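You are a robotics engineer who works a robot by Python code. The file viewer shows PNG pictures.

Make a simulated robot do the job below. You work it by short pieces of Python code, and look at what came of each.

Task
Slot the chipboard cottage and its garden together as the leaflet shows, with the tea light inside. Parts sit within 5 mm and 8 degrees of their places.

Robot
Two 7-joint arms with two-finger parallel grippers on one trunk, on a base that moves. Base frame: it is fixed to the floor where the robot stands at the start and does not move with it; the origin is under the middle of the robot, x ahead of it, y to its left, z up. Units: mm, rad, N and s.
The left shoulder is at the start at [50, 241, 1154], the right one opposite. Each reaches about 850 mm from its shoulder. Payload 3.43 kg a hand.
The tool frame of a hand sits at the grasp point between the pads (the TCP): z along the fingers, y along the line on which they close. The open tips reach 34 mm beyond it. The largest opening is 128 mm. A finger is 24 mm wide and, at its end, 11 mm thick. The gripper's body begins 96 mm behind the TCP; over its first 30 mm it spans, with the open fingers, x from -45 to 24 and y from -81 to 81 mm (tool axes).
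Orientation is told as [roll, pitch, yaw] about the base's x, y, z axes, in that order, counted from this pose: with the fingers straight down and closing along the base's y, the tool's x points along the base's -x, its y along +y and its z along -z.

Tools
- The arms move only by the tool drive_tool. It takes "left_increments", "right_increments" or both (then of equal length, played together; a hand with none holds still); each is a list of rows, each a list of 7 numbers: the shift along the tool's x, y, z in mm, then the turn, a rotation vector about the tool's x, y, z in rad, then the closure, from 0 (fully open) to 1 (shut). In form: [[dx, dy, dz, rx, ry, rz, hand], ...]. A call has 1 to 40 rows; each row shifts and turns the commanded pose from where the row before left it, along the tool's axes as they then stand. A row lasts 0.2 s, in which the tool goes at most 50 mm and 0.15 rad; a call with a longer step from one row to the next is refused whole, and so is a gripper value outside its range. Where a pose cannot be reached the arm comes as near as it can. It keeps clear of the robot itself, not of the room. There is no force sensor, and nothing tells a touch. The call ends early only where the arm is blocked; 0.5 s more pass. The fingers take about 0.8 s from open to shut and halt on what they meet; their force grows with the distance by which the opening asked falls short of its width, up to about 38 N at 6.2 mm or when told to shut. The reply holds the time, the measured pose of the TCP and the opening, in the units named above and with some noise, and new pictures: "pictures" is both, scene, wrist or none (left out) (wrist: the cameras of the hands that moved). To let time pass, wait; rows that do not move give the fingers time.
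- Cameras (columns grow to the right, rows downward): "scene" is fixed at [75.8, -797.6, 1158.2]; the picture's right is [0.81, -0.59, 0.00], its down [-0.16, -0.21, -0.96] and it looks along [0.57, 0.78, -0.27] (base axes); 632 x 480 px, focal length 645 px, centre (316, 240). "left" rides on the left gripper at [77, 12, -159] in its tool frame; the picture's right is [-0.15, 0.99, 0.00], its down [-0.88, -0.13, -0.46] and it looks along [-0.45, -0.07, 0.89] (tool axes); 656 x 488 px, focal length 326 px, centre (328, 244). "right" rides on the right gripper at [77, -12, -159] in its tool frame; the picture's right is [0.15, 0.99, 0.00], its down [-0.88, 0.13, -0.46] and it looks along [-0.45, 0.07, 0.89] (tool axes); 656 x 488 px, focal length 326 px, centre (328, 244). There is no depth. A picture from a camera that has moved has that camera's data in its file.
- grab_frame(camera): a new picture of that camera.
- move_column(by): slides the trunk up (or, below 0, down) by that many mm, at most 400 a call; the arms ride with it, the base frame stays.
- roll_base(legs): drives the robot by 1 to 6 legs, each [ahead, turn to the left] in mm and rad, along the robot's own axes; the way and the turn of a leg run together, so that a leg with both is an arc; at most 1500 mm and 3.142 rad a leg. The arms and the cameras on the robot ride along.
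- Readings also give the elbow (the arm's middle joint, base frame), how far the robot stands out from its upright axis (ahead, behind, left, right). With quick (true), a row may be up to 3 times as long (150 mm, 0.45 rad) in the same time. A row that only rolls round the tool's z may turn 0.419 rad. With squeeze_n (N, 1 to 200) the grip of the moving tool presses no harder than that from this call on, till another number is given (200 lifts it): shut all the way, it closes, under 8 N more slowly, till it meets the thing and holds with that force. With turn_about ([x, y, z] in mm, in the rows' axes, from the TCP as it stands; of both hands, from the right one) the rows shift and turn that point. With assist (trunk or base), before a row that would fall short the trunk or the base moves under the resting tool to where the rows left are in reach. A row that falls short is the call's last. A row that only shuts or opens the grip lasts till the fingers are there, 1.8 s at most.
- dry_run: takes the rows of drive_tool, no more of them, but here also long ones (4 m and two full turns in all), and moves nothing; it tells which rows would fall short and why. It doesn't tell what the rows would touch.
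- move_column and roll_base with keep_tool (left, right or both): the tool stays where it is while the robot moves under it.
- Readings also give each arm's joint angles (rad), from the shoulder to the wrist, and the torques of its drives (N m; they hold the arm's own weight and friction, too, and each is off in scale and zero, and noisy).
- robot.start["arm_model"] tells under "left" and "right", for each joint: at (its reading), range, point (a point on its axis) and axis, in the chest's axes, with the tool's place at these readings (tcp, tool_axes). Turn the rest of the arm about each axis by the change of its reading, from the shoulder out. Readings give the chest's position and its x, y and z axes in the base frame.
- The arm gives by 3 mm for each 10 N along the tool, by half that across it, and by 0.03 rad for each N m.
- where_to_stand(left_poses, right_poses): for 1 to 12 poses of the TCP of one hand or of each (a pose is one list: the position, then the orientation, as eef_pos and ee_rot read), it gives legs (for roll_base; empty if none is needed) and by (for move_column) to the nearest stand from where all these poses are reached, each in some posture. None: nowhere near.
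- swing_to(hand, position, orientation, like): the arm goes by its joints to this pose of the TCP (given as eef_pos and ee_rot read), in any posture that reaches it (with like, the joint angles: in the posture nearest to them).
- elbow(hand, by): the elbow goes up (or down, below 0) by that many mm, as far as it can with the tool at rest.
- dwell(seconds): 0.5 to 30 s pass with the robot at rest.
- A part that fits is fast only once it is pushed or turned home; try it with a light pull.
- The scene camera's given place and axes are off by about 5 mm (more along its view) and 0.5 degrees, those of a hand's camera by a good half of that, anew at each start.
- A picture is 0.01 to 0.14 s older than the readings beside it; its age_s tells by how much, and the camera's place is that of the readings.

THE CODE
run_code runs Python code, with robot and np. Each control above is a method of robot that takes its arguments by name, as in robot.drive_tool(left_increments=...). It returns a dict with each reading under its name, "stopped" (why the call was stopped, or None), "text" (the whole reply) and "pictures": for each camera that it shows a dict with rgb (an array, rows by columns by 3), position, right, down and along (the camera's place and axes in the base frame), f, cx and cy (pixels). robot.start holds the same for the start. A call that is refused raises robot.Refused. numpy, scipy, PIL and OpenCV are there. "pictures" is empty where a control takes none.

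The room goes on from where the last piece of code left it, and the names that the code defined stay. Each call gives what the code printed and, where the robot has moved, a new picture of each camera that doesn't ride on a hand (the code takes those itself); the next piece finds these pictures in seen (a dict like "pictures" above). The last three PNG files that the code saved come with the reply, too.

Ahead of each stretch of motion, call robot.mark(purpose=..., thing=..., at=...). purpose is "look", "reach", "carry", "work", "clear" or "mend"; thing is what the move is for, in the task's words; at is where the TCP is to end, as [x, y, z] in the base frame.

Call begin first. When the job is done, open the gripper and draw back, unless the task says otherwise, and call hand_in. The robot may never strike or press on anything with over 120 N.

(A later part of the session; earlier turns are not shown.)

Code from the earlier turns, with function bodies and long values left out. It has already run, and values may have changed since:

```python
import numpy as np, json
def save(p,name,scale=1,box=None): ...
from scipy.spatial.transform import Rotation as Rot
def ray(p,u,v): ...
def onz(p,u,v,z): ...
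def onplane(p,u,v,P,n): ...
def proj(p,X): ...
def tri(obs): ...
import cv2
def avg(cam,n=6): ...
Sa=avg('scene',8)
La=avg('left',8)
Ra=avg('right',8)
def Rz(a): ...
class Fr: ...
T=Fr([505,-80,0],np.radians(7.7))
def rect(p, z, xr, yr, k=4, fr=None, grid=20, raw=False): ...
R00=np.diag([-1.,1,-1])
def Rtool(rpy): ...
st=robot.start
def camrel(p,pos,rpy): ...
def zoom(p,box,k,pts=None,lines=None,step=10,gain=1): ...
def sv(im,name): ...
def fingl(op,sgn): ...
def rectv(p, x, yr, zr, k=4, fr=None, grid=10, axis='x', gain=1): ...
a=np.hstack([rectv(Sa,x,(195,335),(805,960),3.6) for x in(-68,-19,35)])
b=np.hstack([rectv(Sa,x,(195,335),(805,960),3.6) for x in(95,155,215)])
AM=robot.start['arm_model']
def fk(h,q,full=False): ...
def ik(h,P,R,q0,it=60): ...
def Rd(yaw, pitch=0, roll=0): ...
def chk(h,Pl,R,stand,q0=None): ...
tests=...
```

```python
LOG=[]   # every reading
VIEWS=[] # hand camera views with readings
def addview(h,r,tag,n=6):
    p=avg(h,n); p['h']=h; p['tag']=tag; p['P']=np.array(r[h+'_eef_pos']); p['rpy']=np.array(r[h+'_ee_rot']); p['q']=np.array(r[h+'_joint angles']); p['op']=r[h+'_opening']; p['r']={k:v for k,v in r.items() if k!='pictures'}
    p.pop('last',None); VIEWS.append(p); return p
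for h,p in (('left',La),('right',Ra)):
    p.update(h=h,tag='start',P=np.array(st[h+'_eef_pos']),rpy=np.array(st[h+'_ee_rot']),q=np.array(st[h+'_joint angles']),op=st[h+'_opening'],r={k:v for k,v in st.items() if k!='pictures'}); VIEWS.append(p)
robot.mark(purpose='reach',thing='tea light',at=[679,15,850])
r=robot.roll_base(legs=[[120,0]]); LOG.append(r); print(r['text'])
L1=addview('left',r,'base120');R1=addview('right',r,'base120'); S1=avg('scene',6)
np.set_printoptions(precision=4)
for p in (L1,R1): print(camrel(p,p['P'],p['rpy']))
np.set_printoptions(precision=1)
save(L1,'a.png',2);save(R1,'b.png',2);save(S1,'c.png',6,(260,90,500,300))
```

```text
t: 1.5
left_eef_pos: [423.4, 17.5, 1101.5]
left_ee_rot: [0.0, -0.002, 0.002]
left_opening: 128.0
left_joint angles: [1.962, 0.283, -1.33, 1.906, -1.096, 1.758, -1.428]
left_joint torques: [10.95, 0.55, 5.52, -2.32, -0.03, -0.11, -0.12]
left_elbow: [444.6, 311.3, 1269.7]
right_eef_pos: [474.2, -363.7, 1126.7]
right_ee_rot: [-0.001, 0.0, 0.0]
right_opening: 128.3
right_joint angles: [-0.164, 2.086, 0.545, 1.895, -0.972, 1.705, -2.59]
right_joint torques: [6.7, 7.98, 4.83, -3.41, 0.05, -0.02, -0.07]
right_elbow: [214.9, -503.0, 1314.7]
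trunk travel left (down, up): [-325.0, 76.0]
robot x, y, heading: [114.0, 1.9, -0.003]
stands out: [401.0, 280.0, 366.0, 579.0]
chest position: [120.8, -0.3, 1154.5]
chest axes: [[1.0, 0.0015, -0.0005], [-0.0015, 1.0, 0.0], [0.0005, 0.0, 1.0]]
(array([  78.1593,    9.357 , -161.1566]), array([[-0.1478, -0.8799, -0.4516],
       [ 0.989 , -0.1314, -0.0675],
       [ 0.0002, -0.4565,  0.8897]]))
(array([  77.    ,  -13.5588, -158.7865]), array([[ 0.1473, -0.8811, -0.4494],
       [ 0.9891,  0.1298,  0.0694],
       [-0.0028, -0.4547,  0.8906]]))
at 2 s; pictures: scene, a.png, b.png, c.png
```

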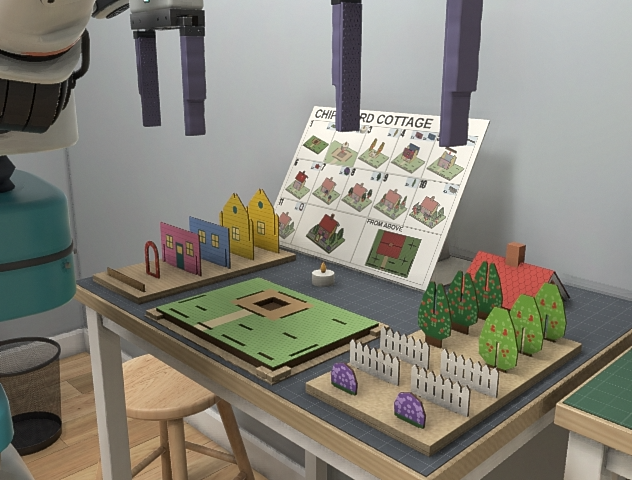

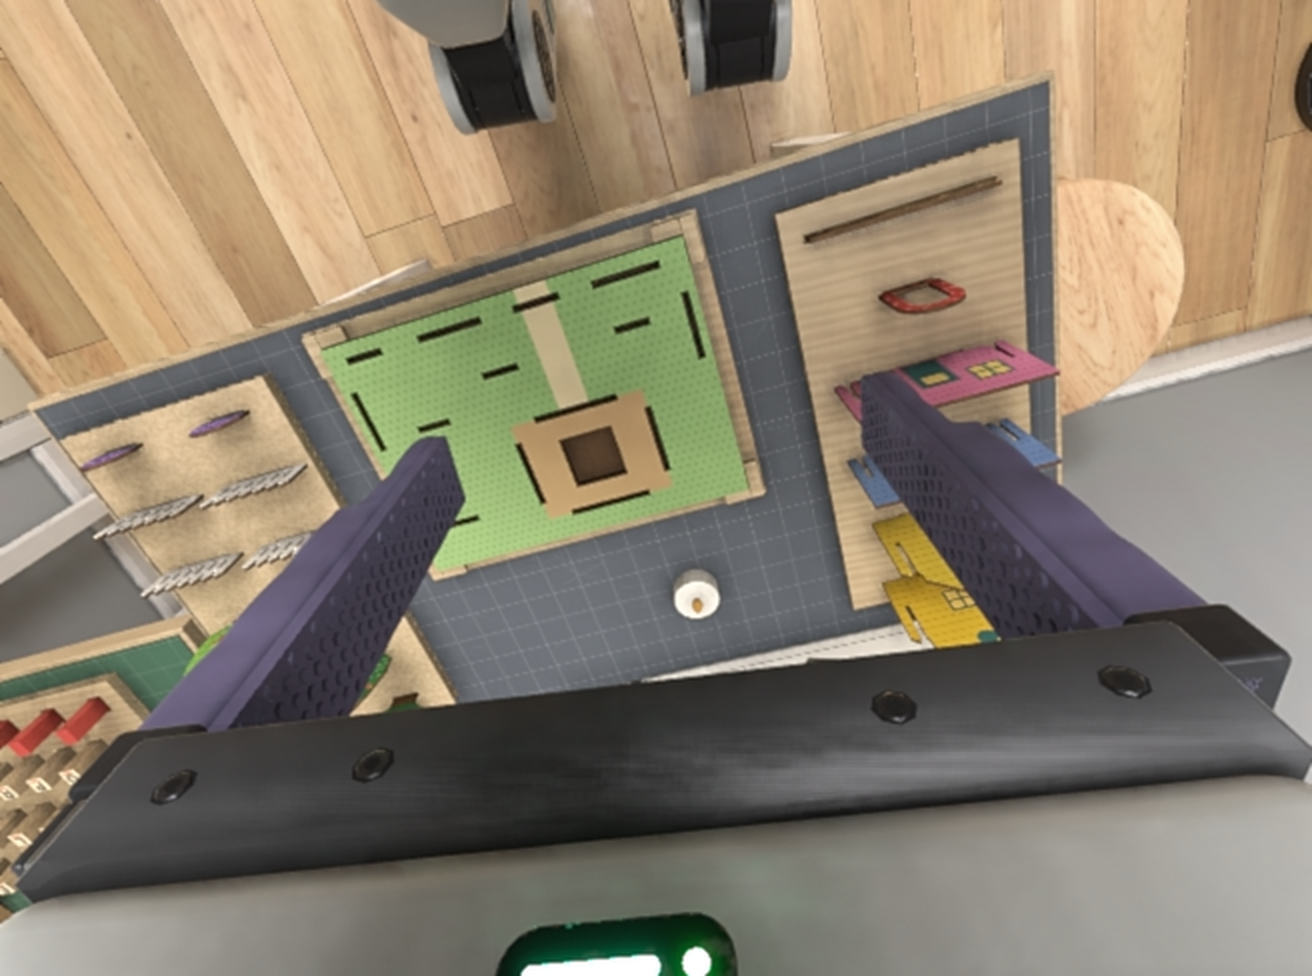

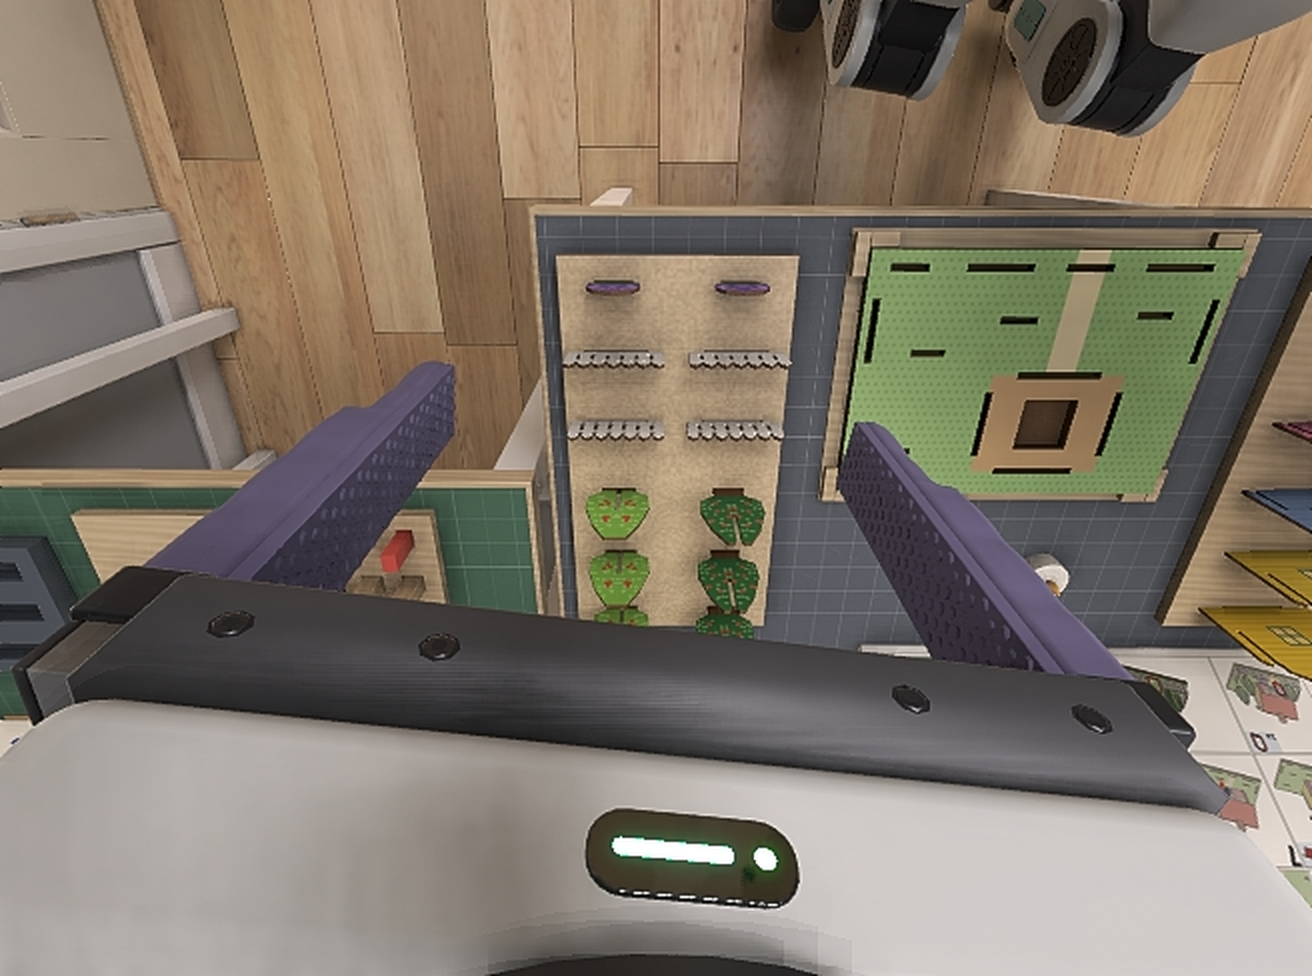

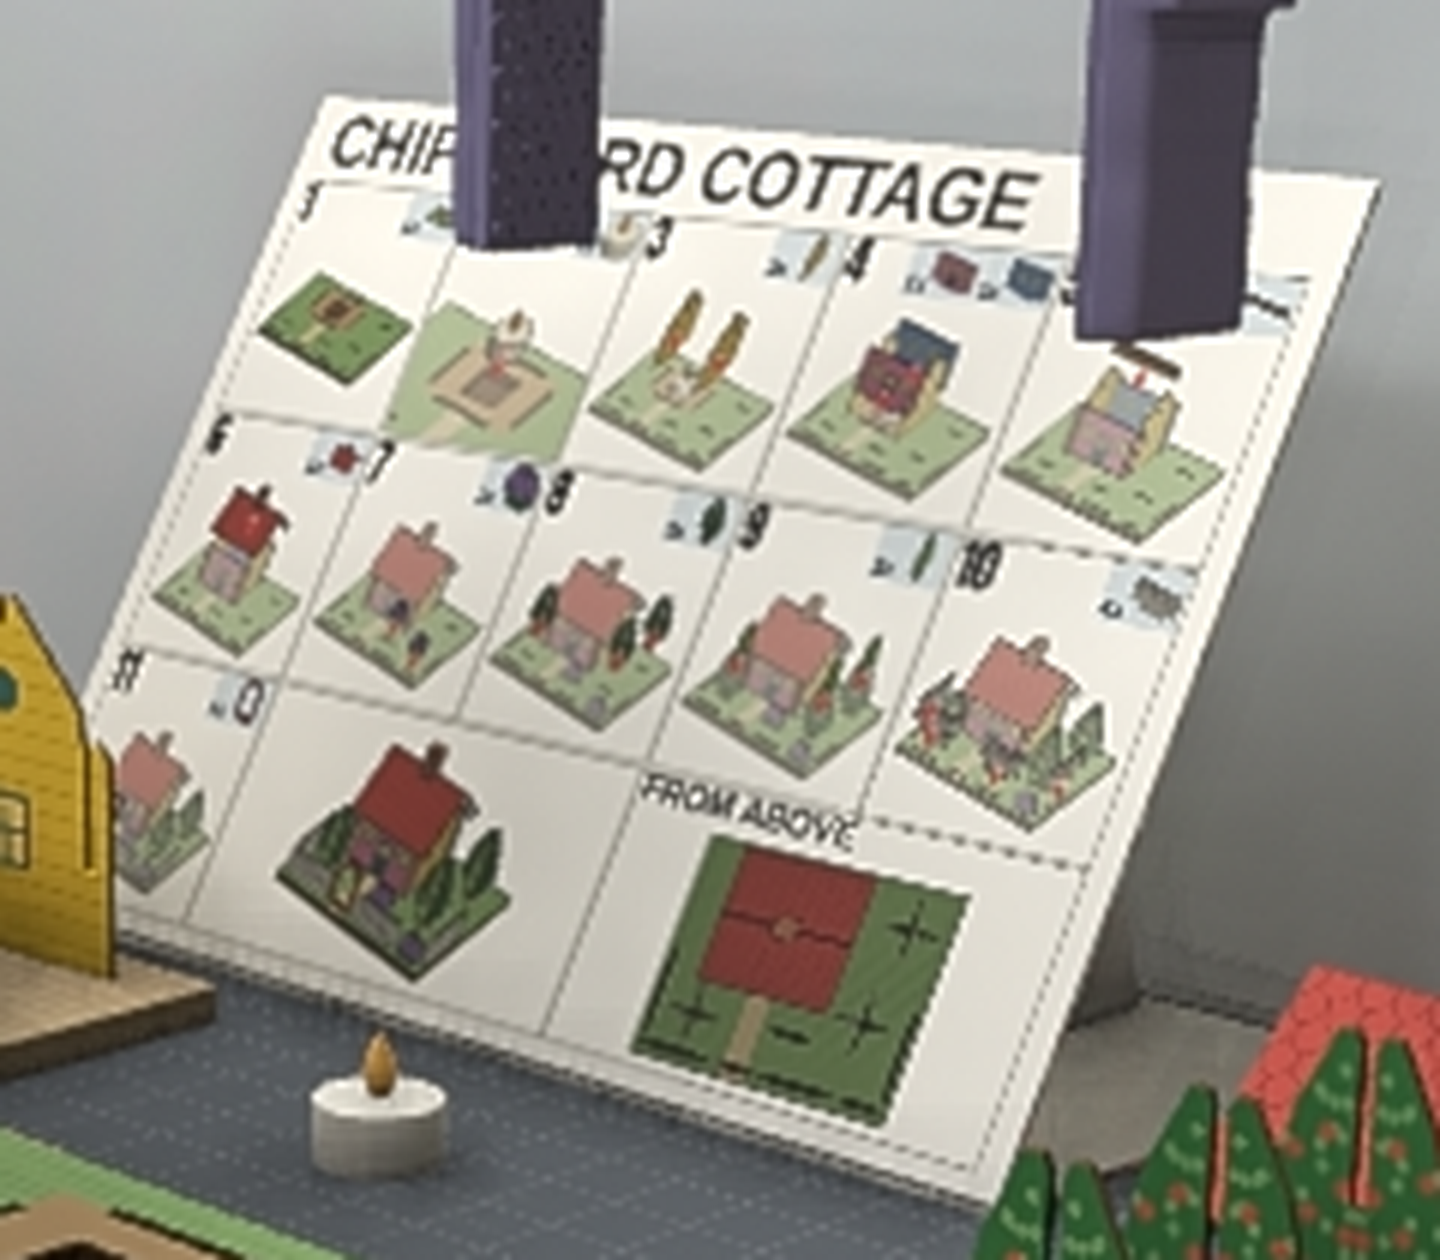

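```python
np.set_printoptions(precision=4)
def Cm(p): return np.stack([p['right'],p['down'],p['along']],1)
for a,b in ((La,L1),(Ra,R1)):
    print(b['position']-a['position'],b['P']-a['P'],Rot.from_matrix(Cm(b)@Cm(a).T).as_rotvec(),b['rpy']-a['rpy'])
np.set_printoptions(precision=1)
sv(rect(L1,820,(-120,120),(-160,160),4),'a.png');sv(rect(R1,820,(-120,120),(-160,160),4),'b.png')
sv(zoom(L1,(240,180,380,320),10),'c.png')
```

```text
[117.4  -0.5  -0.4] [119.3   1.4   0. ] [-0.0006 -0.0015  0.0019] [0.    0.    0.002]
[121.    0.9   1. ] [119.9   0.8   0. ] [0.0001 0.002  0.0016] [0.    0.    0.001]
at 2 s; pictures: a.png, b.png, c.png
```

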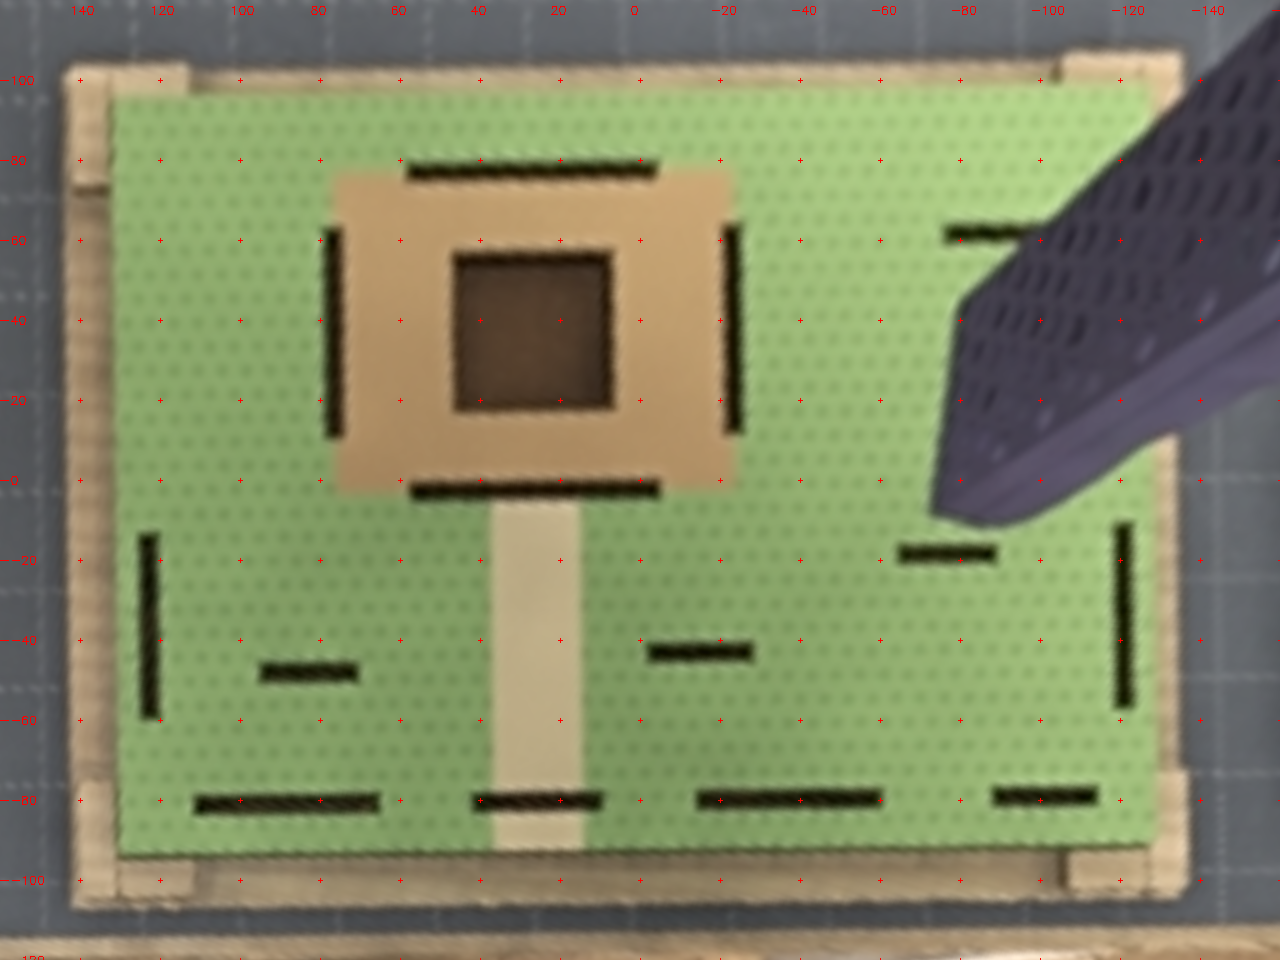

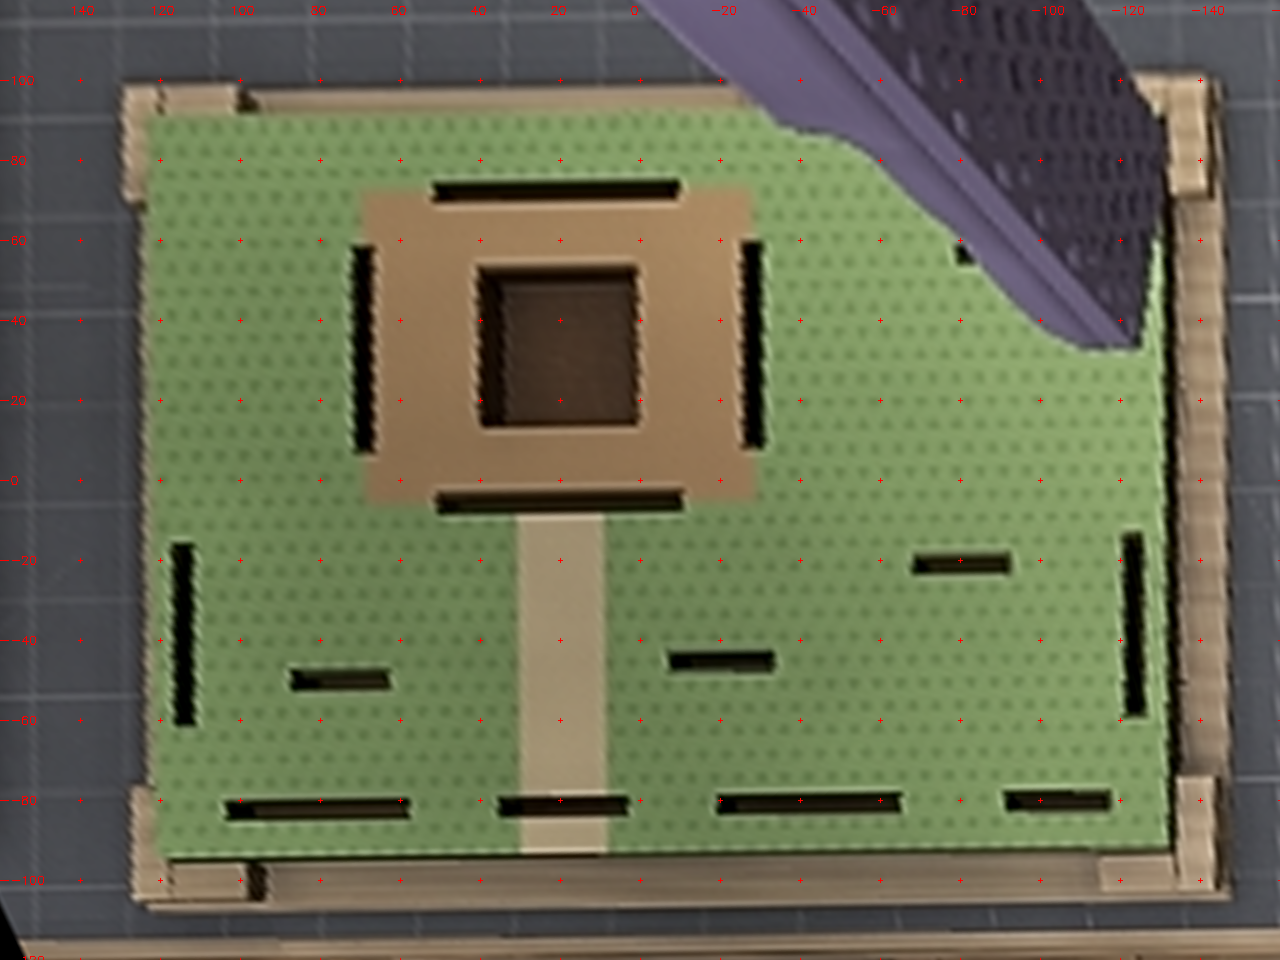

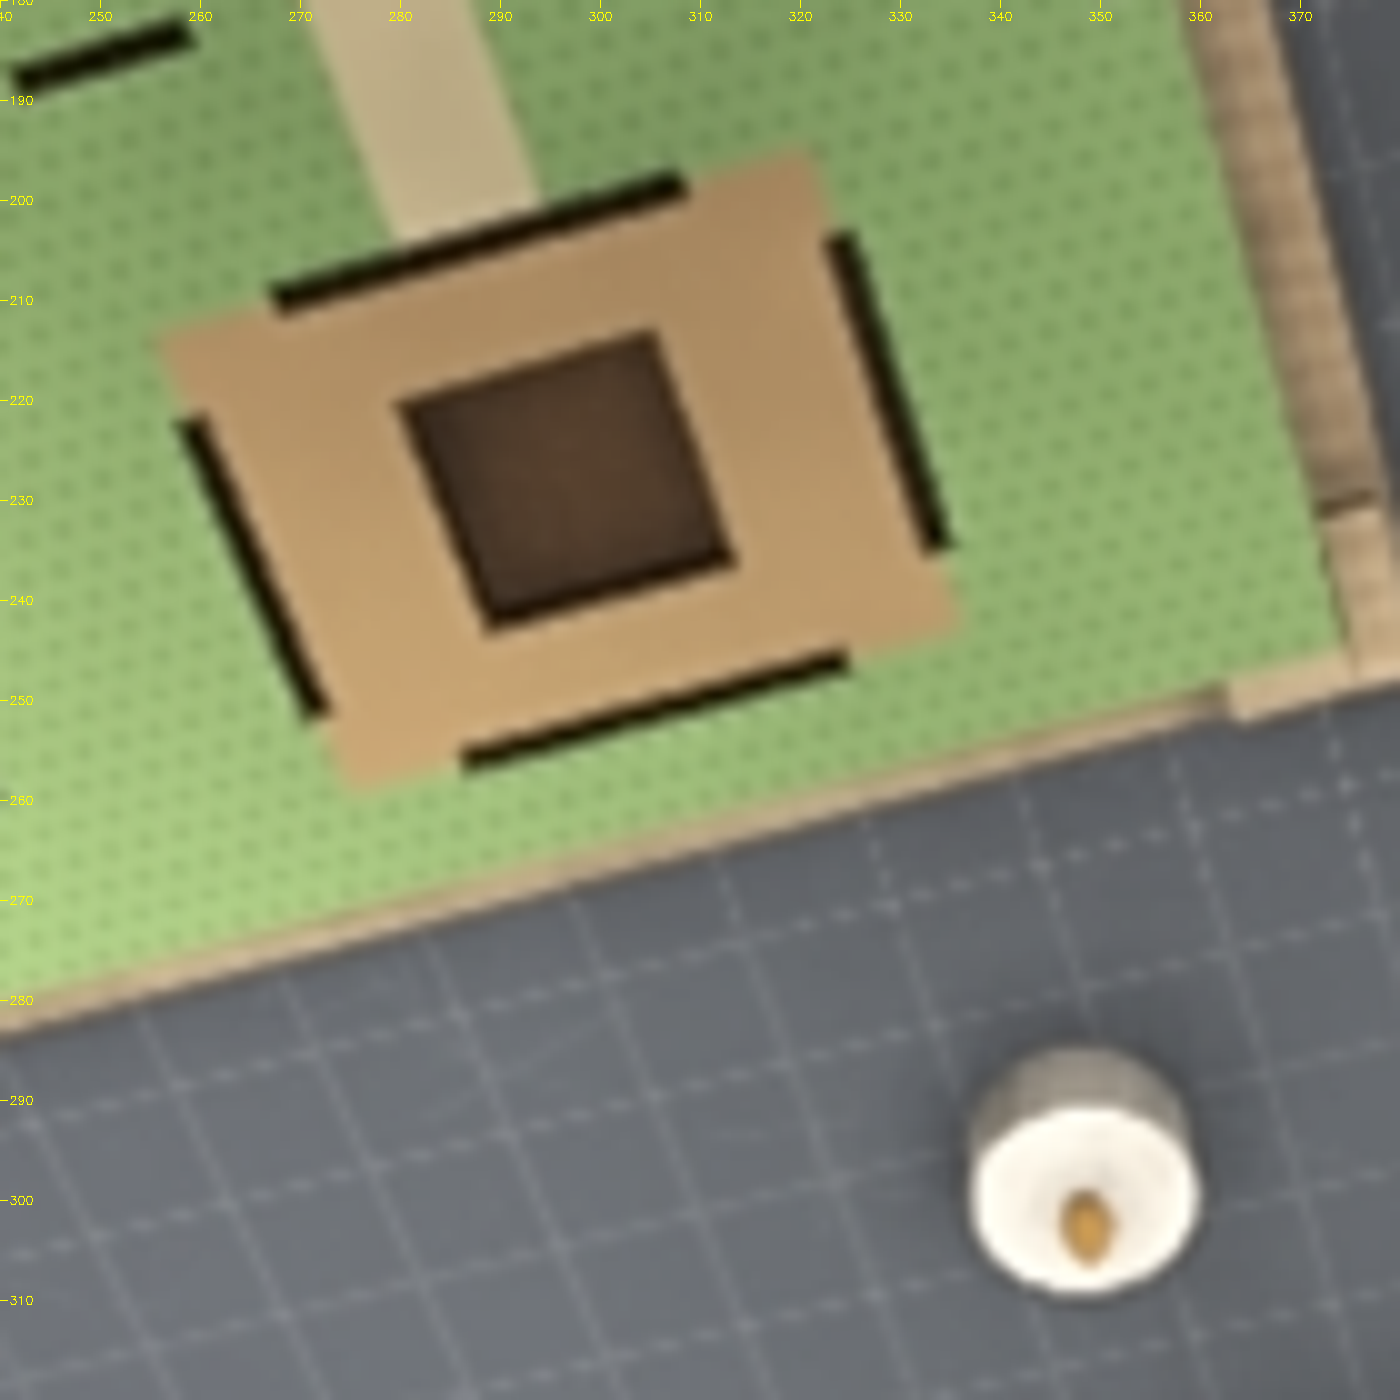

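```python
from scipy.optimize import least_squares
from scipy.ndimage import map_coordinates, gaussian_filter
# slots: name -> [cx,cy,len,axis(0: long side along x, 1: along y)]
SL=dict(back=[75,25,62.5,1],front=[-5,25,62.5,1],gabL=[35,75,52.5,0],gabR=[35,-25,52.5,0],tree3=[58,-90,24.5,1],tree2=[-22,-78,24.5,1],tree1=[-49.5,82,24.5,1],
 bush1=[-45.7,-15.6,26,1],fenL=[-37.5,122,46,0],fenR=[-37.5,-122,46,0],fenFL=[-82.5,88,46,1],arch=[-82.5,25,32.5,1],fenFR=[-82.5,-38,46,1],bush2=[-82.5,-101.5,26,1],pocket=[35,25,40,1])
SN=list(SL); SW=4.5
def mkcam(p,pos,C):
    q=dict(p); q['position']=np.array(pos); q['right']=C[:,0]; q['down']=C[:,1]; q['along']=C[:,2]; return q
def gray(p):
    if 'g' not in p: p['g']=p['rgbf']@np.array([.3,.6,.1],np.float32)
    return p['g']
def samp(im,uv): return map_coordinates(im,[uv[...,1]-.5,uv[...,0]-.5],order=3,mode='nearest',prefilter=True)
def edge1(g,uv,n,rng=2.5,half=1.6,pol=1):
    """uv (N,2), n (N,2) unit normals; finds the strongest edge rising (pol=1) along n. returns offset, contrast, lo, hi"""
    s=np.arange(-rng-half,rng+half+.01,.1)
    v=samp(g,uv[:,None,:]+n[:,None,:]*s[None,:,None])*1.0
    d=np.gradient(v,axis=1)*10
    d=d*pol if pol else np.abs(d)
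    k=int(round(half*10)); i=np.argmax(d[:,k:-k],1)+k; ar=np.arange(len(uv))
    # centroid of the gradient near its peak
    w=np.clip(d-.4*d[ar,i][:,None],0,None)*(np.abs(np.arange(len(s))[None]-i[:,None])<=12)
    off=(w*s).sum(1)/(w.sum(1)+1e-9)
    return off,d[ar,i],v[ar,i-k],v[ar,i+k]
def slotpts():
    """rows: slot index, kind(0 side,1 end), sign, t"""
    rows=[]
    for i,nm in enumerate(SN):
        L=SL[nm][2]
        for sg in(-1,1):
            for t in np.linspace(-1,1,int(L/6)+1)*(1-7/L): rows.append((i,0,sg,t))
            for t in ([0] if nm!='pocket' else np.linspace(-.8,.8,7)): rows.append((i,1,sg,t))
    return np.array(rows)
SP=slotpts()
def slot3d(rows,S,w):
    i=rows[:,0].astype(int); c=S[i,:2]; L=S[i,2]; ax=np.array([SL[n][3] for n in SN])[i]
    W=np.where(i==SN.index('pocket'),L,w)
    al=np.stack([1-ax,ax],1).astype(float); ac=al[:,::-1]
    side=(rows[:,1]==0)[:,None]; sg=rows[:,2:3]; t=rows[:,3:4]
    X=np.where(side,c+ac*sg*W[:,None]/2+al*t*L[:,None]/2,c+al*sg*L[:,None]/2+ac*t*W[:,None]/2)
    N=np.where(side,ac*sg,al*sg); D=N[:,::-1]
    z=np.zeros((len(X),1)); return np.hstack([X,z]),np.hstack([N,z]),np.hstack([D,z])
PL=Fr(T.w([2.5,1,820]),T.a+np.radians(.7))
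Sarr=np.array([SL[n][:3] for n in SN],float)
def measure_plate(p,cam,rng=2.0,skip=(),PLf=None):
    PLf=PLf or PL
    rows=SP[[SN[int(i)] not in skip for i in SP[:,0]]]
    X,N,D=slot3d(rows,Sarr,SW)
    zc=(PLf.w(X)-cam['position'])@cam['along']
    uv=proj(cam,PLf.w(X)); d=proj(cam,PLf.w(X+D*.5))-uv; d/=np.linalg.norm(d,axis=1)[:,None]
    n=np.stack([-d[:,1],d[:,0]],1); n*=np.sign(((proj(cam,PLf.w(X+N*.5))-uv)*n).sum(1))[:,None]
    H,W=p['rgb'].shape[:2]
    ok=(uv[:,0]>6)&(uv[:,0]<W-6)&(uv[:,1]>6)&(uv[:,1]<H-6)&(zc>50)
    rows,uv,n=rows[ok],uv[ok],n[ok]
    if len(rows)==0: return rows,uv,n
    off,c,lo,hi=edge1(gray(p),uv,n,rng)
    m=uv+n*off[:,None]
    o=(m+n*2.2).astype(int); col=p['rgbf'][np.clip(o[:,1],0,H-1),np.clip(o[:,0],0,W-1)]
    ok=(c>18)&(lo<.55*hi)&(col[:,1]>col[:,2]*1.12)&(col[:,1]>70)&(np.abs(off)<rng+.2)
    return rows[ok],m[ok],n[ok]
def pose_apply(cam,x):
    return mkcam(cam,np.array(cam['position'])+x[:3],Rot.from_rotvec(x[3:6]).as_matrix()@Cm(cam))
def pnp(p,cam,rngs=(2.,1.2,1.),skip=(),sp=5,sr=.02,verbose=False):
    cam0=cam; x=np.zeros(7)
    for rng in rngs:
        rows,m,n=measure_plate(p,pose_apply(cam0,x),rng,skip)
        if len(rows)<8: return cam0,None
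        X=PL.w(slot3d(rows,Sarr,SW)[0])
        f=lambda x:np.r_[(((proj(pose_apply(cam0,x),X)-m)*n).sum(1)+x[6])/.15,x[:3]/sp,x[3:6]/sr,x[6]/.2]
        s=least_squares(f,x,loss='cauchy',f_scale=1.5,x_scale=[1,1,1,.003,.003,.003,.1]); x=s.x
    e=s.fun[:len(rows)]*.15
    if verbose: print('n',len(rows),'mad',round(np.median(np.abs(e)),3),'x',np.round(x[:3],2),np.round(x[3:6]*1e3,1),'bias',round(x[6],2))
    return pose_apply(cam0,x),(rows,m,n)
def coarse(p,cam,R=14):
    """shift of the camera (in the plate's plane) that best lays the slots on the picture"""
    k=2; im=rect(dict(cam,rgb=p['rgb']),0,(-95-R,95+R),(-130-R,130+R),k,fr=PL,raw=True).astype(np.float32)@np.array([.3,.6,.1],np.float32)
    im=np.clip(cv2.GaussianBlur(im,(0,0),1)-cv2.GaussianBlur(im,(0,0),7),-60,30)
    t=np.zeros((190*k,260*k),np.float32)
    for nm,(x,y,L) in zip(SN,Sarr):
        hx,hy=(L/2,SW/2) if SL[nm][3]==0 else (SW/2,L/2)
        if nm=='pocket': hx=hy
        t[int((95-x-hx)*k):int((95-x+hx)*k),int((130-y-hy)*k):int((130-y+hy)*k)]=-1
    t=cv2.GaussianBlur(t,(0,0),1.5)-cv2.GaussianBlur(t,(0,0),7)
    c=cv2.matchTemplate(im,t,cv2.TM_CCORR); i,j=np.unravel_index(c.argmax(),c.shape)
    d=Rz(PL.a)@np.array([R-i/k,R-j/k,0])
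    return mkcam(cam,cam['position']-d,Cm(cam))
Sa['h']='scene';Sa['tag']='scene'
for p in VIEWS+[Sa]:
    c=coarse(p,p); c,ob=pnp(p,c,(3,2,1.2,1),verbose=True,sp=8); p['cam']=c; p['ob']=ob
    print(p['h'],p['tag'],c['position']-p['position'],Rot.from_matrix(Cm(c)@Cm(p).T).as_rotvec()*1e3)
```

```text
n 237 mad 0.092 x [ 1.3 -1.   1.6] [1.2 3.7 1.2] bias -0.07
left start [ 0.9 -2.1  1.6] [1.2 3.7 1.2]
n 169 mad 0.08 x [ -0.5 -14.3  10.7] [6.4 5.5 3.8] bias 0.18
right start [ 4.6 -4.5 10.7] [6.4 5.5 3.8]
n 260 mad 0.107 x [1.1 0.2 0.6] [-1.3  3.7  0.8] bias 0.02
left base120 [1.6 0.2 0.5] [-1.3  3.7  0.8]
n 251 mad 0.095 x [ -0.9 -10.3   8.8] [6.  0.7 1.2] bias 0.28
right base120 [ 0.7 -4.   8.8] [6.  0.7 1.2]
n 171 mad 0.099 x [ 0.7 -4.   7.7] [-5.9  3.1  3.3] bias 0.09
scene scene [-1.  -5.8  7.7] [-5.9  3.1  3.3]
at 2 s; pictures: none, as the robot has not moved
```

```python
# hand-eye: camera pose in the tool frame
HE={}
for h,ps in (('left',(La,L1)),('right',(Ra,R1))):
    t=np.mean([camrel(p,p['P'],p['rpy'])[0] for p in ps],0); C=Rot.from_matrix([camrel(p,p['P'],p['rpy'])[1] for p in ps]).mean().as_matrix(); HE[h]=(t,C)
HE0=dict(HE)
def toolcam(p,he=None):
    t,C=he or HE[p['h']]; return mkcam(p,t,C)
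corn={'left':[(222.4,218.6),(232.3,249.5),(431.2,188.3),(431.4,223.3)],'right':[(227.2,182.6),(226.6,217.2),(427.3,211.5),(418.3,242.2)]}
FC=np.array([[12,-64,34],[-12,-64,34],[12,64,34],[-12,64,34.]])
for h,p in(('left',La),('right',Ra)):
    c0=toolcam(p,HE0[h])
    s=least_squares(lambda x:np.r_[(proj(pose_apply(c0,x),FC)-corn[h]).ravel()/.5,x[:3]/3,x[3:]/.005],np.zeros(6)); c=pose_apply(c0,s.x); print(h,s.x[:3],s.x[3:]*1e3,s.fun[:8]*.5)
    HE[h]=(c['position'],Cm(c))
    ls=[]
    for sg in(-1,1): ls.append(proj(c,np.array([[12,sg*64,-80],[12,sg*64,34],[-12,sg*64,34],[-12,sg*64,-80]])))
    sv(np.hstack([zoom(p,(100,170,250,380),5,lines=ls,gain=1.6),zoom(p,(405,170,555,380),5,lines=ls,gain=1.6)]),h+'.png')
```

```text
left [1.7 1.7 7.7] [-1.5 -0.4 -0.2] [-0.1 -1.5  0.8  1.4 -0.3 -0.8 -0.3  0.9]
right [ 1.1  1.9 -4.6] [-1.5 -1.9 -0.5] [-0.1 -0.5  0.2  0.6  0.5 -1.  -0.6  1. ]
at 2 s; pictures: left.png, right.png
```

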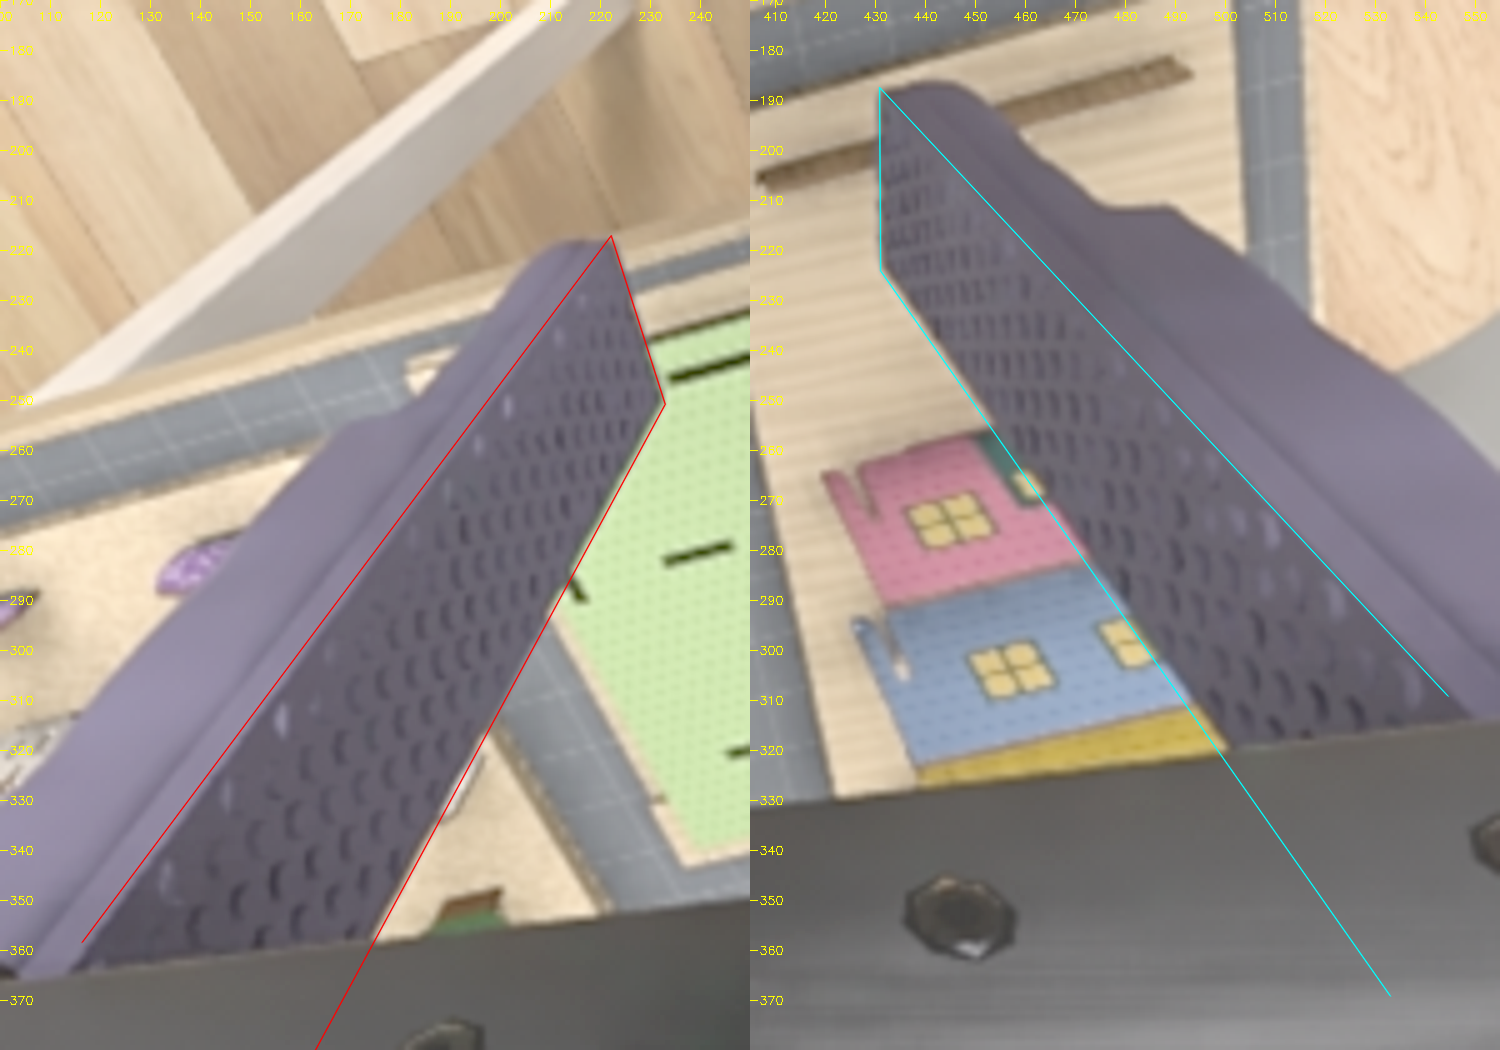

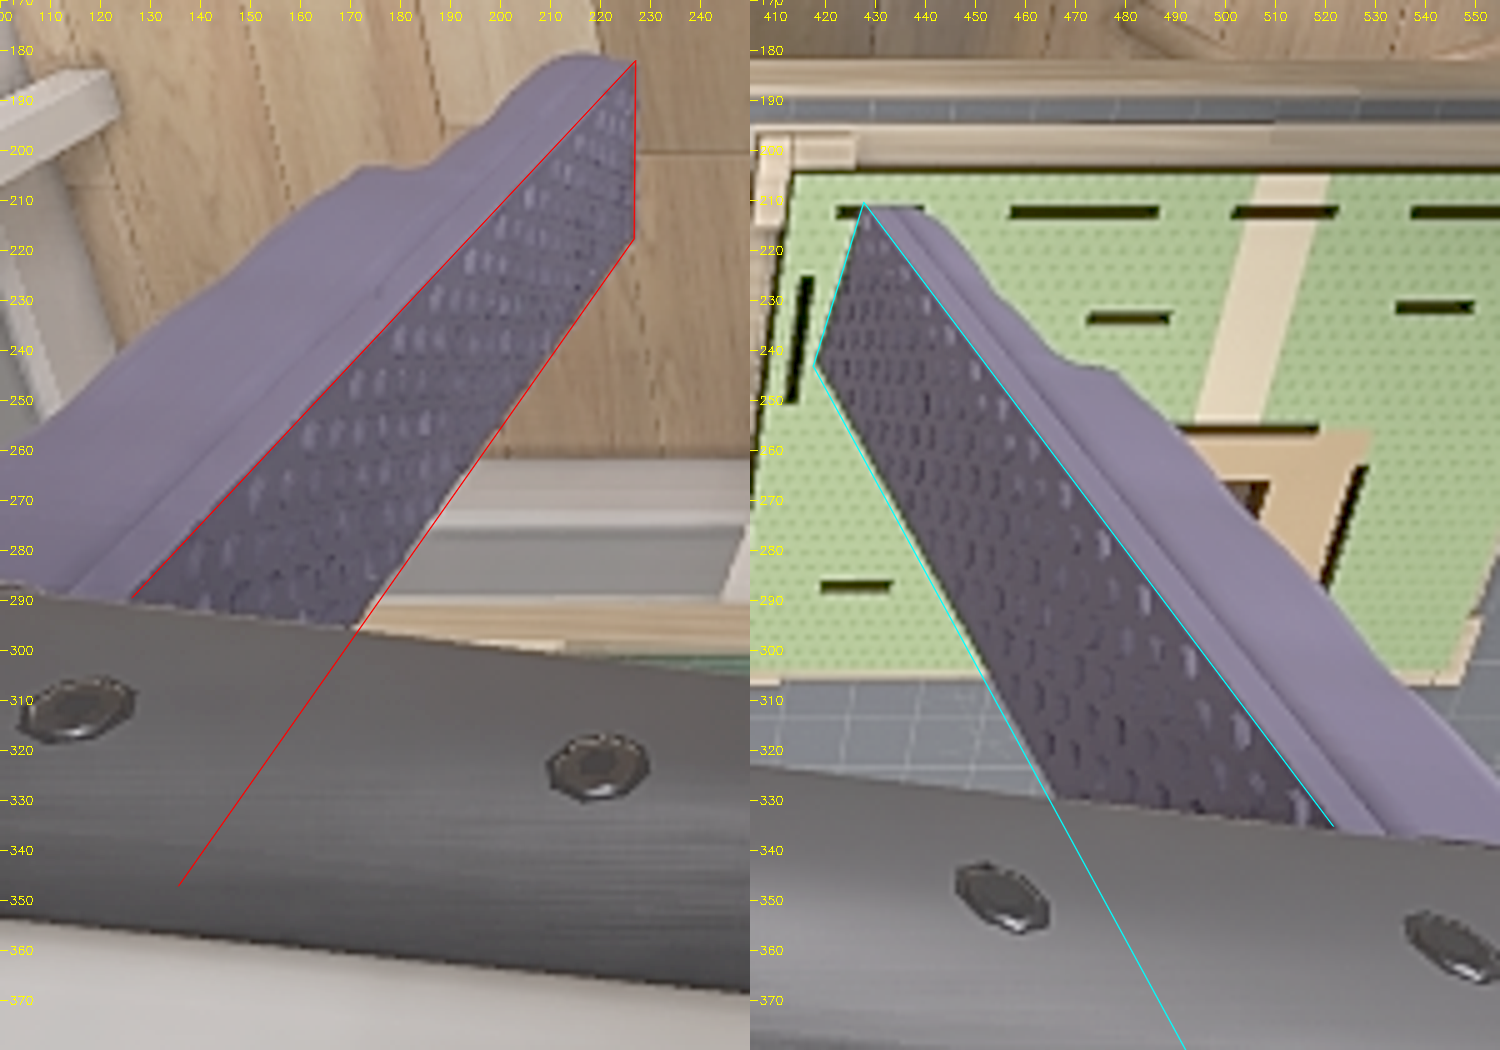

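```python
from scipy.sparse import lil_matrix
FP=np.array([11.5,34.,0.]) # half width, tip z, opening offset (each side)
def fing3d(rows,op,FP):
    kind,sg,t=rows.T; y=sg*(op/2+FP[2])
    x=np.where(kind==0,-FP[0],np.where(kind==1,FP[0],t)); z=np.where(kind==2,FP[1],t)
    X=np.stack([x,y,z],1); D=np.where((kind==2)[:,None],[1.,0,0],[0,0,1.]); return X,D
FR=np.array([(0,s,t) for s in(-1,1) for t in np.linspace(-22,28,11)]+[(1,s,t) for s in(-1,1) for t in np.linspace(-60,26,13)]+[(2,s,t) for s in(-1,1) for t in np.linspace(-8,8,7)],float)
def edgec(p,uv,n,rng=2.,half=1.5):
    s=np.arange(-rng-half,rng+half+.01,.1); q=uv[:,None,:]+n[:,None,:]*s[None,:,None]
    d=np.sqrt(sum((np.gradient(samp(p['rgbf'][...,c],q),axis=1)*10)**2 for c in range(3))/3)
    k=int(round(half*10)); i=np.argmax(d[:,k:-k],1)+k; ar=np.arange(len(uv))
    w=np.clip(d-.5*d[ar,i][:,None],0,None)*(np.abs(np.arange(len(s))[None]-i[:,None])<=12)
    return (w*s).sum(1)/(w.sum(1)+1e-9),d[ar,i]
def measure_fing(p,rng=1.8):
    c=toolcam(p); X,D=fing3d(FR,p['op'],FP); uv=proj(c,X); d=proj(c,X+D)-uv; d/=np.linalg.norm(d,axis=1)[:,None]; n=np.stack([-d[:,1],d[:,0]],1)
    off,con=edgec(p,uv,n,rng); ok=(con>np.where(FR[:,0]==1,6,15))&(np.abs(off)<rng)
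    return FR[ok],(uv+n*off[:,None])[ok],n[ok]
def blob(p,u,v,r=15):
    g=gray(p); x0,y0=int(u-r),int(v-r); return g[y0:y0+2*r,x0:x0+2*r]
SCR={'left':[(86.6,393.6),(186.6,382.6),(447.1,353.0),(562.6,340.8)],'right':[(115.0,312.2),(219.6,323.3),(455.3,349.5),(546.0,359.3)]}
sv(np.vstack([np.hstack([zoom(p,(int(u)-18,int(v)-14,int(u)+18,int(v)+14),10,pts=[u,v],gain=2) for u,v in SCR[h]]) for h,p in(('left',La),('right',Ra))]),'a.png')
SCP=np.array([24.,-110,22,42]) 
SCAM=Sa['cam']; FOC={'left':326.5,'right':326.5}
def BA(views,scene=True,free_slots=True,sf=.01,usescrews=True,verbose=True):
    global PL,Sarr,SW,FP,SCP,SCAM
    S0_=Sarr.copy(); nv=len(views)
    idx={};n=0
    for k,m in [('pl',4),('S',45),('w',1),('left',7),('right',7),('fp',3),('scr',4),('sc',7)]+[(i,7) for i in range(nv)]: idx[k]=slice(n,n+m); n+=m
    x0=np.zeros(n); x0[idx['pl']]=[*PL.o,PL.a]; x0[idx['S']]=Sarr.ravel(); x0[idx['w']]=SW; x0[idx['fp']]=FP; x0[idx['scr']]=SCP
    for h in HE: x0[idx[h]]=np.r_[HE[h][0]-HE0[h][0],Rot.from_matrix(HE[h][1]@HE0[h][1].T).as_rotvec(),FOC[h]-326.5]
    x0[idx['sc']][:6]=np.r_[SCAM['position']-Sa['position'],Rot.from_matrix(Cm(SCAM)@Cm(Sa).T).as_rotvec()]
    for i,p in enumerate(views): x0[idx[i]]=p.get('dx',np.zeros(7))
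    he=lambda x,h:(HE0[h][0]+x[idx[h]][:3],Rot.from_rotvec(x[idx[h]][3:6]).as_matrix()@HE0[h][1])
    def cams(x,i):
        p=views[i]; t,C=he(x,p['h']); d=x[idx[i]]; R=Rot.from_rotvec(d[3:6]).as_matrix()@Rtool(p['rpy']); P=p['P']+d[:3]
        b=dict(f=326.5+x[idx[p['h']]][6],cx=328.,cy=244.)
        return mkcam(b,P+R@t,R@C),mkcam(b,t,C),P,R
    def blocks(x):
        pl=Fr(x[:3],x[3]); S=x[idx['S']].reshape(-1,3); w=x[idx['w']][0]; fp=x[idx['fp']]; B=[]
        B.append((((S-SARR0)/3).ravel(),['S'])); B.append(((fp-[11.5,34,0])/[.5,.3,.3],['fp']))
        for h in HE:
            d=x[idx[h]]; v=HE0[h][1].T@d[:3]; B.append((np.r_[v/[3,3,7],d[3:6]/.005,d[6]/sf],[h]))
            a=x[idx['scr']]; X=np.array([[a[0],y,a[1]] for y in(-a[3],-a[2],a[2],a[3])])
            B.append(((proj(mkcam(dict(f=326.5+d[6],cx=328.,cy=244.),*he(x,h)),X)-SCR[h]).ravel()/(.7 if usescrews else 50),[h,'scr']))
        d=x[idx['sc']]; B.append((np.r_[(Cm(Sa).T@d[:3])/[5,5,12],d[3:6]/.009,d[6]/.2],['sc']))
        if scene:
            rows,m,nn=Sa['ob']; B.append(((((proj(pose_apply(Sa,d),pl.w(slot3d(rows,S,w)[0]))-m)*nn).sum(1)+d[6])/.3,['sc','pl','S','w']))
        for i,p in enumerate(views):
            c,ct,_,_=cams(x,i); d=x[idx[i]]; B.append((np.r_[d[:3]/SIGP,d[3:6]/SIGR,d[6]/.2],[i]))
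            if p.get('ob') is not None:
                rows,m,nn=p['ob']; B.append(((((proj(c,pl.w(slot3d(rows,S,w)[0]))-m)*nn).sum(1)+d[6])/.25,[i,p['h'],'pl','S','w']))
            if p.get('fo') is not None:
                rows,m,nn=p['fo']; B.append((((proj(ct,fing3d(rows,p['op'],fp)[0])-m)*nn).sum(1)/.8,[p['h'],'fp']))
        return B
    B=blocks(x0); M=sum(len(b[0]) for b in B)
    xs=np.ones(n); xs[3]=.003
    for k in ['left','right','sc']+list(range(nv)): xs[idx[k]][3:6]=.003
    x=x0.copy()
    rob=np.concatenate([np.full(len(b[0]),len(b[1])>1) for b in B])
    f=lambda x:np.concatenate([b[0] for b in blocks(x)])
    mask={i:np.concatenate([np.full(len(b[0]),i in b[1]) for b in B]) for i in range(nv)}
    ng=idx[0].start
    for it in range(6):
        r0=f(x); J=np.zeros((M,n))
        for j in range(ng):
            e=np.zeros(n);e[j]=xs[j]*1e-3; J[:,j]=(f(x+e)-r0)/1e-3
        for j in range(7):
            e=np.zeros(n); e[ng+j::7]=xs[ng+j]*1e-3; dr=(f(x+e)-r0)/1e-3
            for i in range(nv): J[mask[i],ng+7*i+j]=dr[mask[i]]
        dx=np.zeros(n)
        for k in range(4):
            W=np.where(rob,1/(1+((r0+J@dx)/1.2)**2),1.) if (it or k) else np.ones(M)
            Hh=J.T@(J*W[:,None])+1e-6*np.eye(n); dx=-np.linalg.solve(Hh,J.T@(W*r0))
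        x=x+dx*xs
        if np.abs(dx).max()<.01: break
    sd=np.sqrt(np.diag(np.linalg.inv(Hh)))*xs
    PL=Fr(x[:3],x[3]); Sarr=x[idx['S']].reshape(-1,3); SW=x[idx['w']][0]; FP=x[idx['fp']]; SCP=x[idx['scr']]; SCAM=pose_apply(Sa,x[idx['sc']])
    for h in HE: HE[h]=he(x,h); FOC[h]=326.5+x[idx[h]][6]
    for i,p in enumerate(views):
        c,_,P,R=cams(x,i); p['dx']=x[idx[i]].copy(); p['cam']=dict(c,rgb=p['rgb']); p['Pf']=P; p['Rf']=R
    if verbose:
        with np.printoptions(precision=2):
            print('plate',PL.o,np.degrees(PL.a).round(2),'sd',sd[:3],'w',round(SW,2),'fp',FP,'scr',SCP)
            for h in HE: print(h,HE[h][0],x[idx[h]][3:6]*1e3,round(FOC[h],2),'sd',sd[idx[h]][:3],sd[idx[h]][3:6]*1e3)
            print('scene',x[idx['sc']][:3],x[idx['sc']][3:6]*1e3)
            B=blocks(x)
            for i,p in enumerate(views): print(p['h'][0],p['tag'],p['dx'][:3],p['dx'][3:6]*1e3,round(p['dx'][6],2),[ (len(b[0]),round(float(np.median(np.abs(b[0])))*.25,2)) for b in B if b[1][0]==i and len(b[1])>1])
            print('fing',[round(float(np.median(np.abs(b[0])))*.8,2) for b in B if b[1][-1]=='fp' and len(b[1])>1],'screws',[b[0]*.7 for b in B if b[1][-1]=='scr'])
SARR0=Sarr.copy(); SIGP=.5; SIGR=.001
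for p in VIEWS: p['fo']=measure_fing(p)
BA(VIEWS)
for p in VIEWS: p['fo']=measure_fing(p,1.2); p['ob']=measure_plate(p,p['cam'],1.)
BA(VIEWS)
for n_,s in zip(SN,Sarr): print(n_,np.round(s,2))
```

```text
plate [506.41 -75.03 812.3 ] 8.27 sd [1.   0.86 1.21] w 5.14 fp [11.6  33.99 -0.01] scr [  22.78 -103.18   29.06   53.02]
left [  78.77   11.38 -154.68] [-4.   -0.12 -0.1 ] 326.5 sd [0.4  0.21 0.93] [0.95 1.23 1.01]
right [  77.93  -11.3  -163.78] [0.11 2.16 1.57] 326.5 sd [0.4  0.19 0.96] [0.8  1.18 0.96]
scene [-6.22 -1.71  0.98] [-7.03  1.64 -0.52]
l start [ 0.37  0.39 -0.05] [ 0.16 -0.03  0.56] -0.25 [(237, 0.08)]
r start [ 0.09  0.04 -0.01] [ 0.07 -0.18  0.04] -0.01 [(169, 0.07)]
l base120 [-0.18 -0.28  0.16] [-0.45  0.09 -0.17] -0.2 [(260, 0.07)]
r base120 [-0.25 -0.18 -0.1 ] [-0.42  0.12  0.19] 0.07 [(251, 0.09)]
fing [0.12, 0.1, 0.15, 0.14] screws [array([-0.14, -0.19, -0.12, -0.24,  0.04,  0.55,  0.23, -0.03]), array([ 0.22, -0.25, -0.04,  0.16, -0.13, -0.05, -0.24,  0.15])]
plate [506.5  -75.01 812.1 ] 8.28 sd [1.   0.86 1.2 ] w 5.13 fp [11.59 33.99 -0.01] scr [  22.87 -103.26   29.01   52.93]
left [  78.75   11.34 -154.67] [-4.22 -0.14 -0.1 ] 326.5 sd [0.4  0.21 0.93] [0.93 1.22 1.  ]
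right [  77.96  -11.28 -163.77] [0.36 1.99 1.53] 326.5 sd [0.4  0.19 0.96] [0.78 1.17 0.95]
scene [-6.32 -1.86  0.89] [-7.07  1.59 -0.59]
l start [ 0.36  0.39 -0.06] [0.1  0.   0.62] -0.25 [(237, 0.08)]
r start [ 0.09  0.05 -0.03] [ 0.12 -0.13 -0.01] -0.01 [(167, 0.07)]
l base120 [-0.17 -0.29  0.15] [-0.46  0.09 -0.15] -0.2 [(260, 0.07)]
r base120 [-0.24 -0.17 -0.06] [-0.43  0.07  0.16] 0.08 [(252, 0.09)]
fing [0.11, 0.09, 0.13, 0.11] screws [array([-0.19, -0.16, -0.12, -0.24,  0.11,  0.5 ,  0.3 , -0.11]), array([ 0.32, -0.27,  0.  ,  0.16, -0.17, -0.01, -0.29,  0.2 ])]
back [75.2 24.9 63.1]
front [-4.7 25.2 63.1]
gabL [35.2 75.  52.9]
gabR [ 35.2 -25.   52.7]
tree3 [ 58.4 -90.1  25.2]
tree2 [-21.8 -78.   25.1]
tree1 [-49.7  82.   25.1]
bush1 [-45.9 -16.   27. ]
fenL [-37.7 122.1  46.8]
fenR [ -37.7 -121.9   47. ]
fenFL [-82.8  88.   46.9]
arch [-82.8  25.1  33. ]
fenFR [-82.7 -37.7  46.8]
bush2 [ -82.8 -101.8   27.1]
pocket [35.2 25.1 41. ]
at 2 s; pictures: a.png
```

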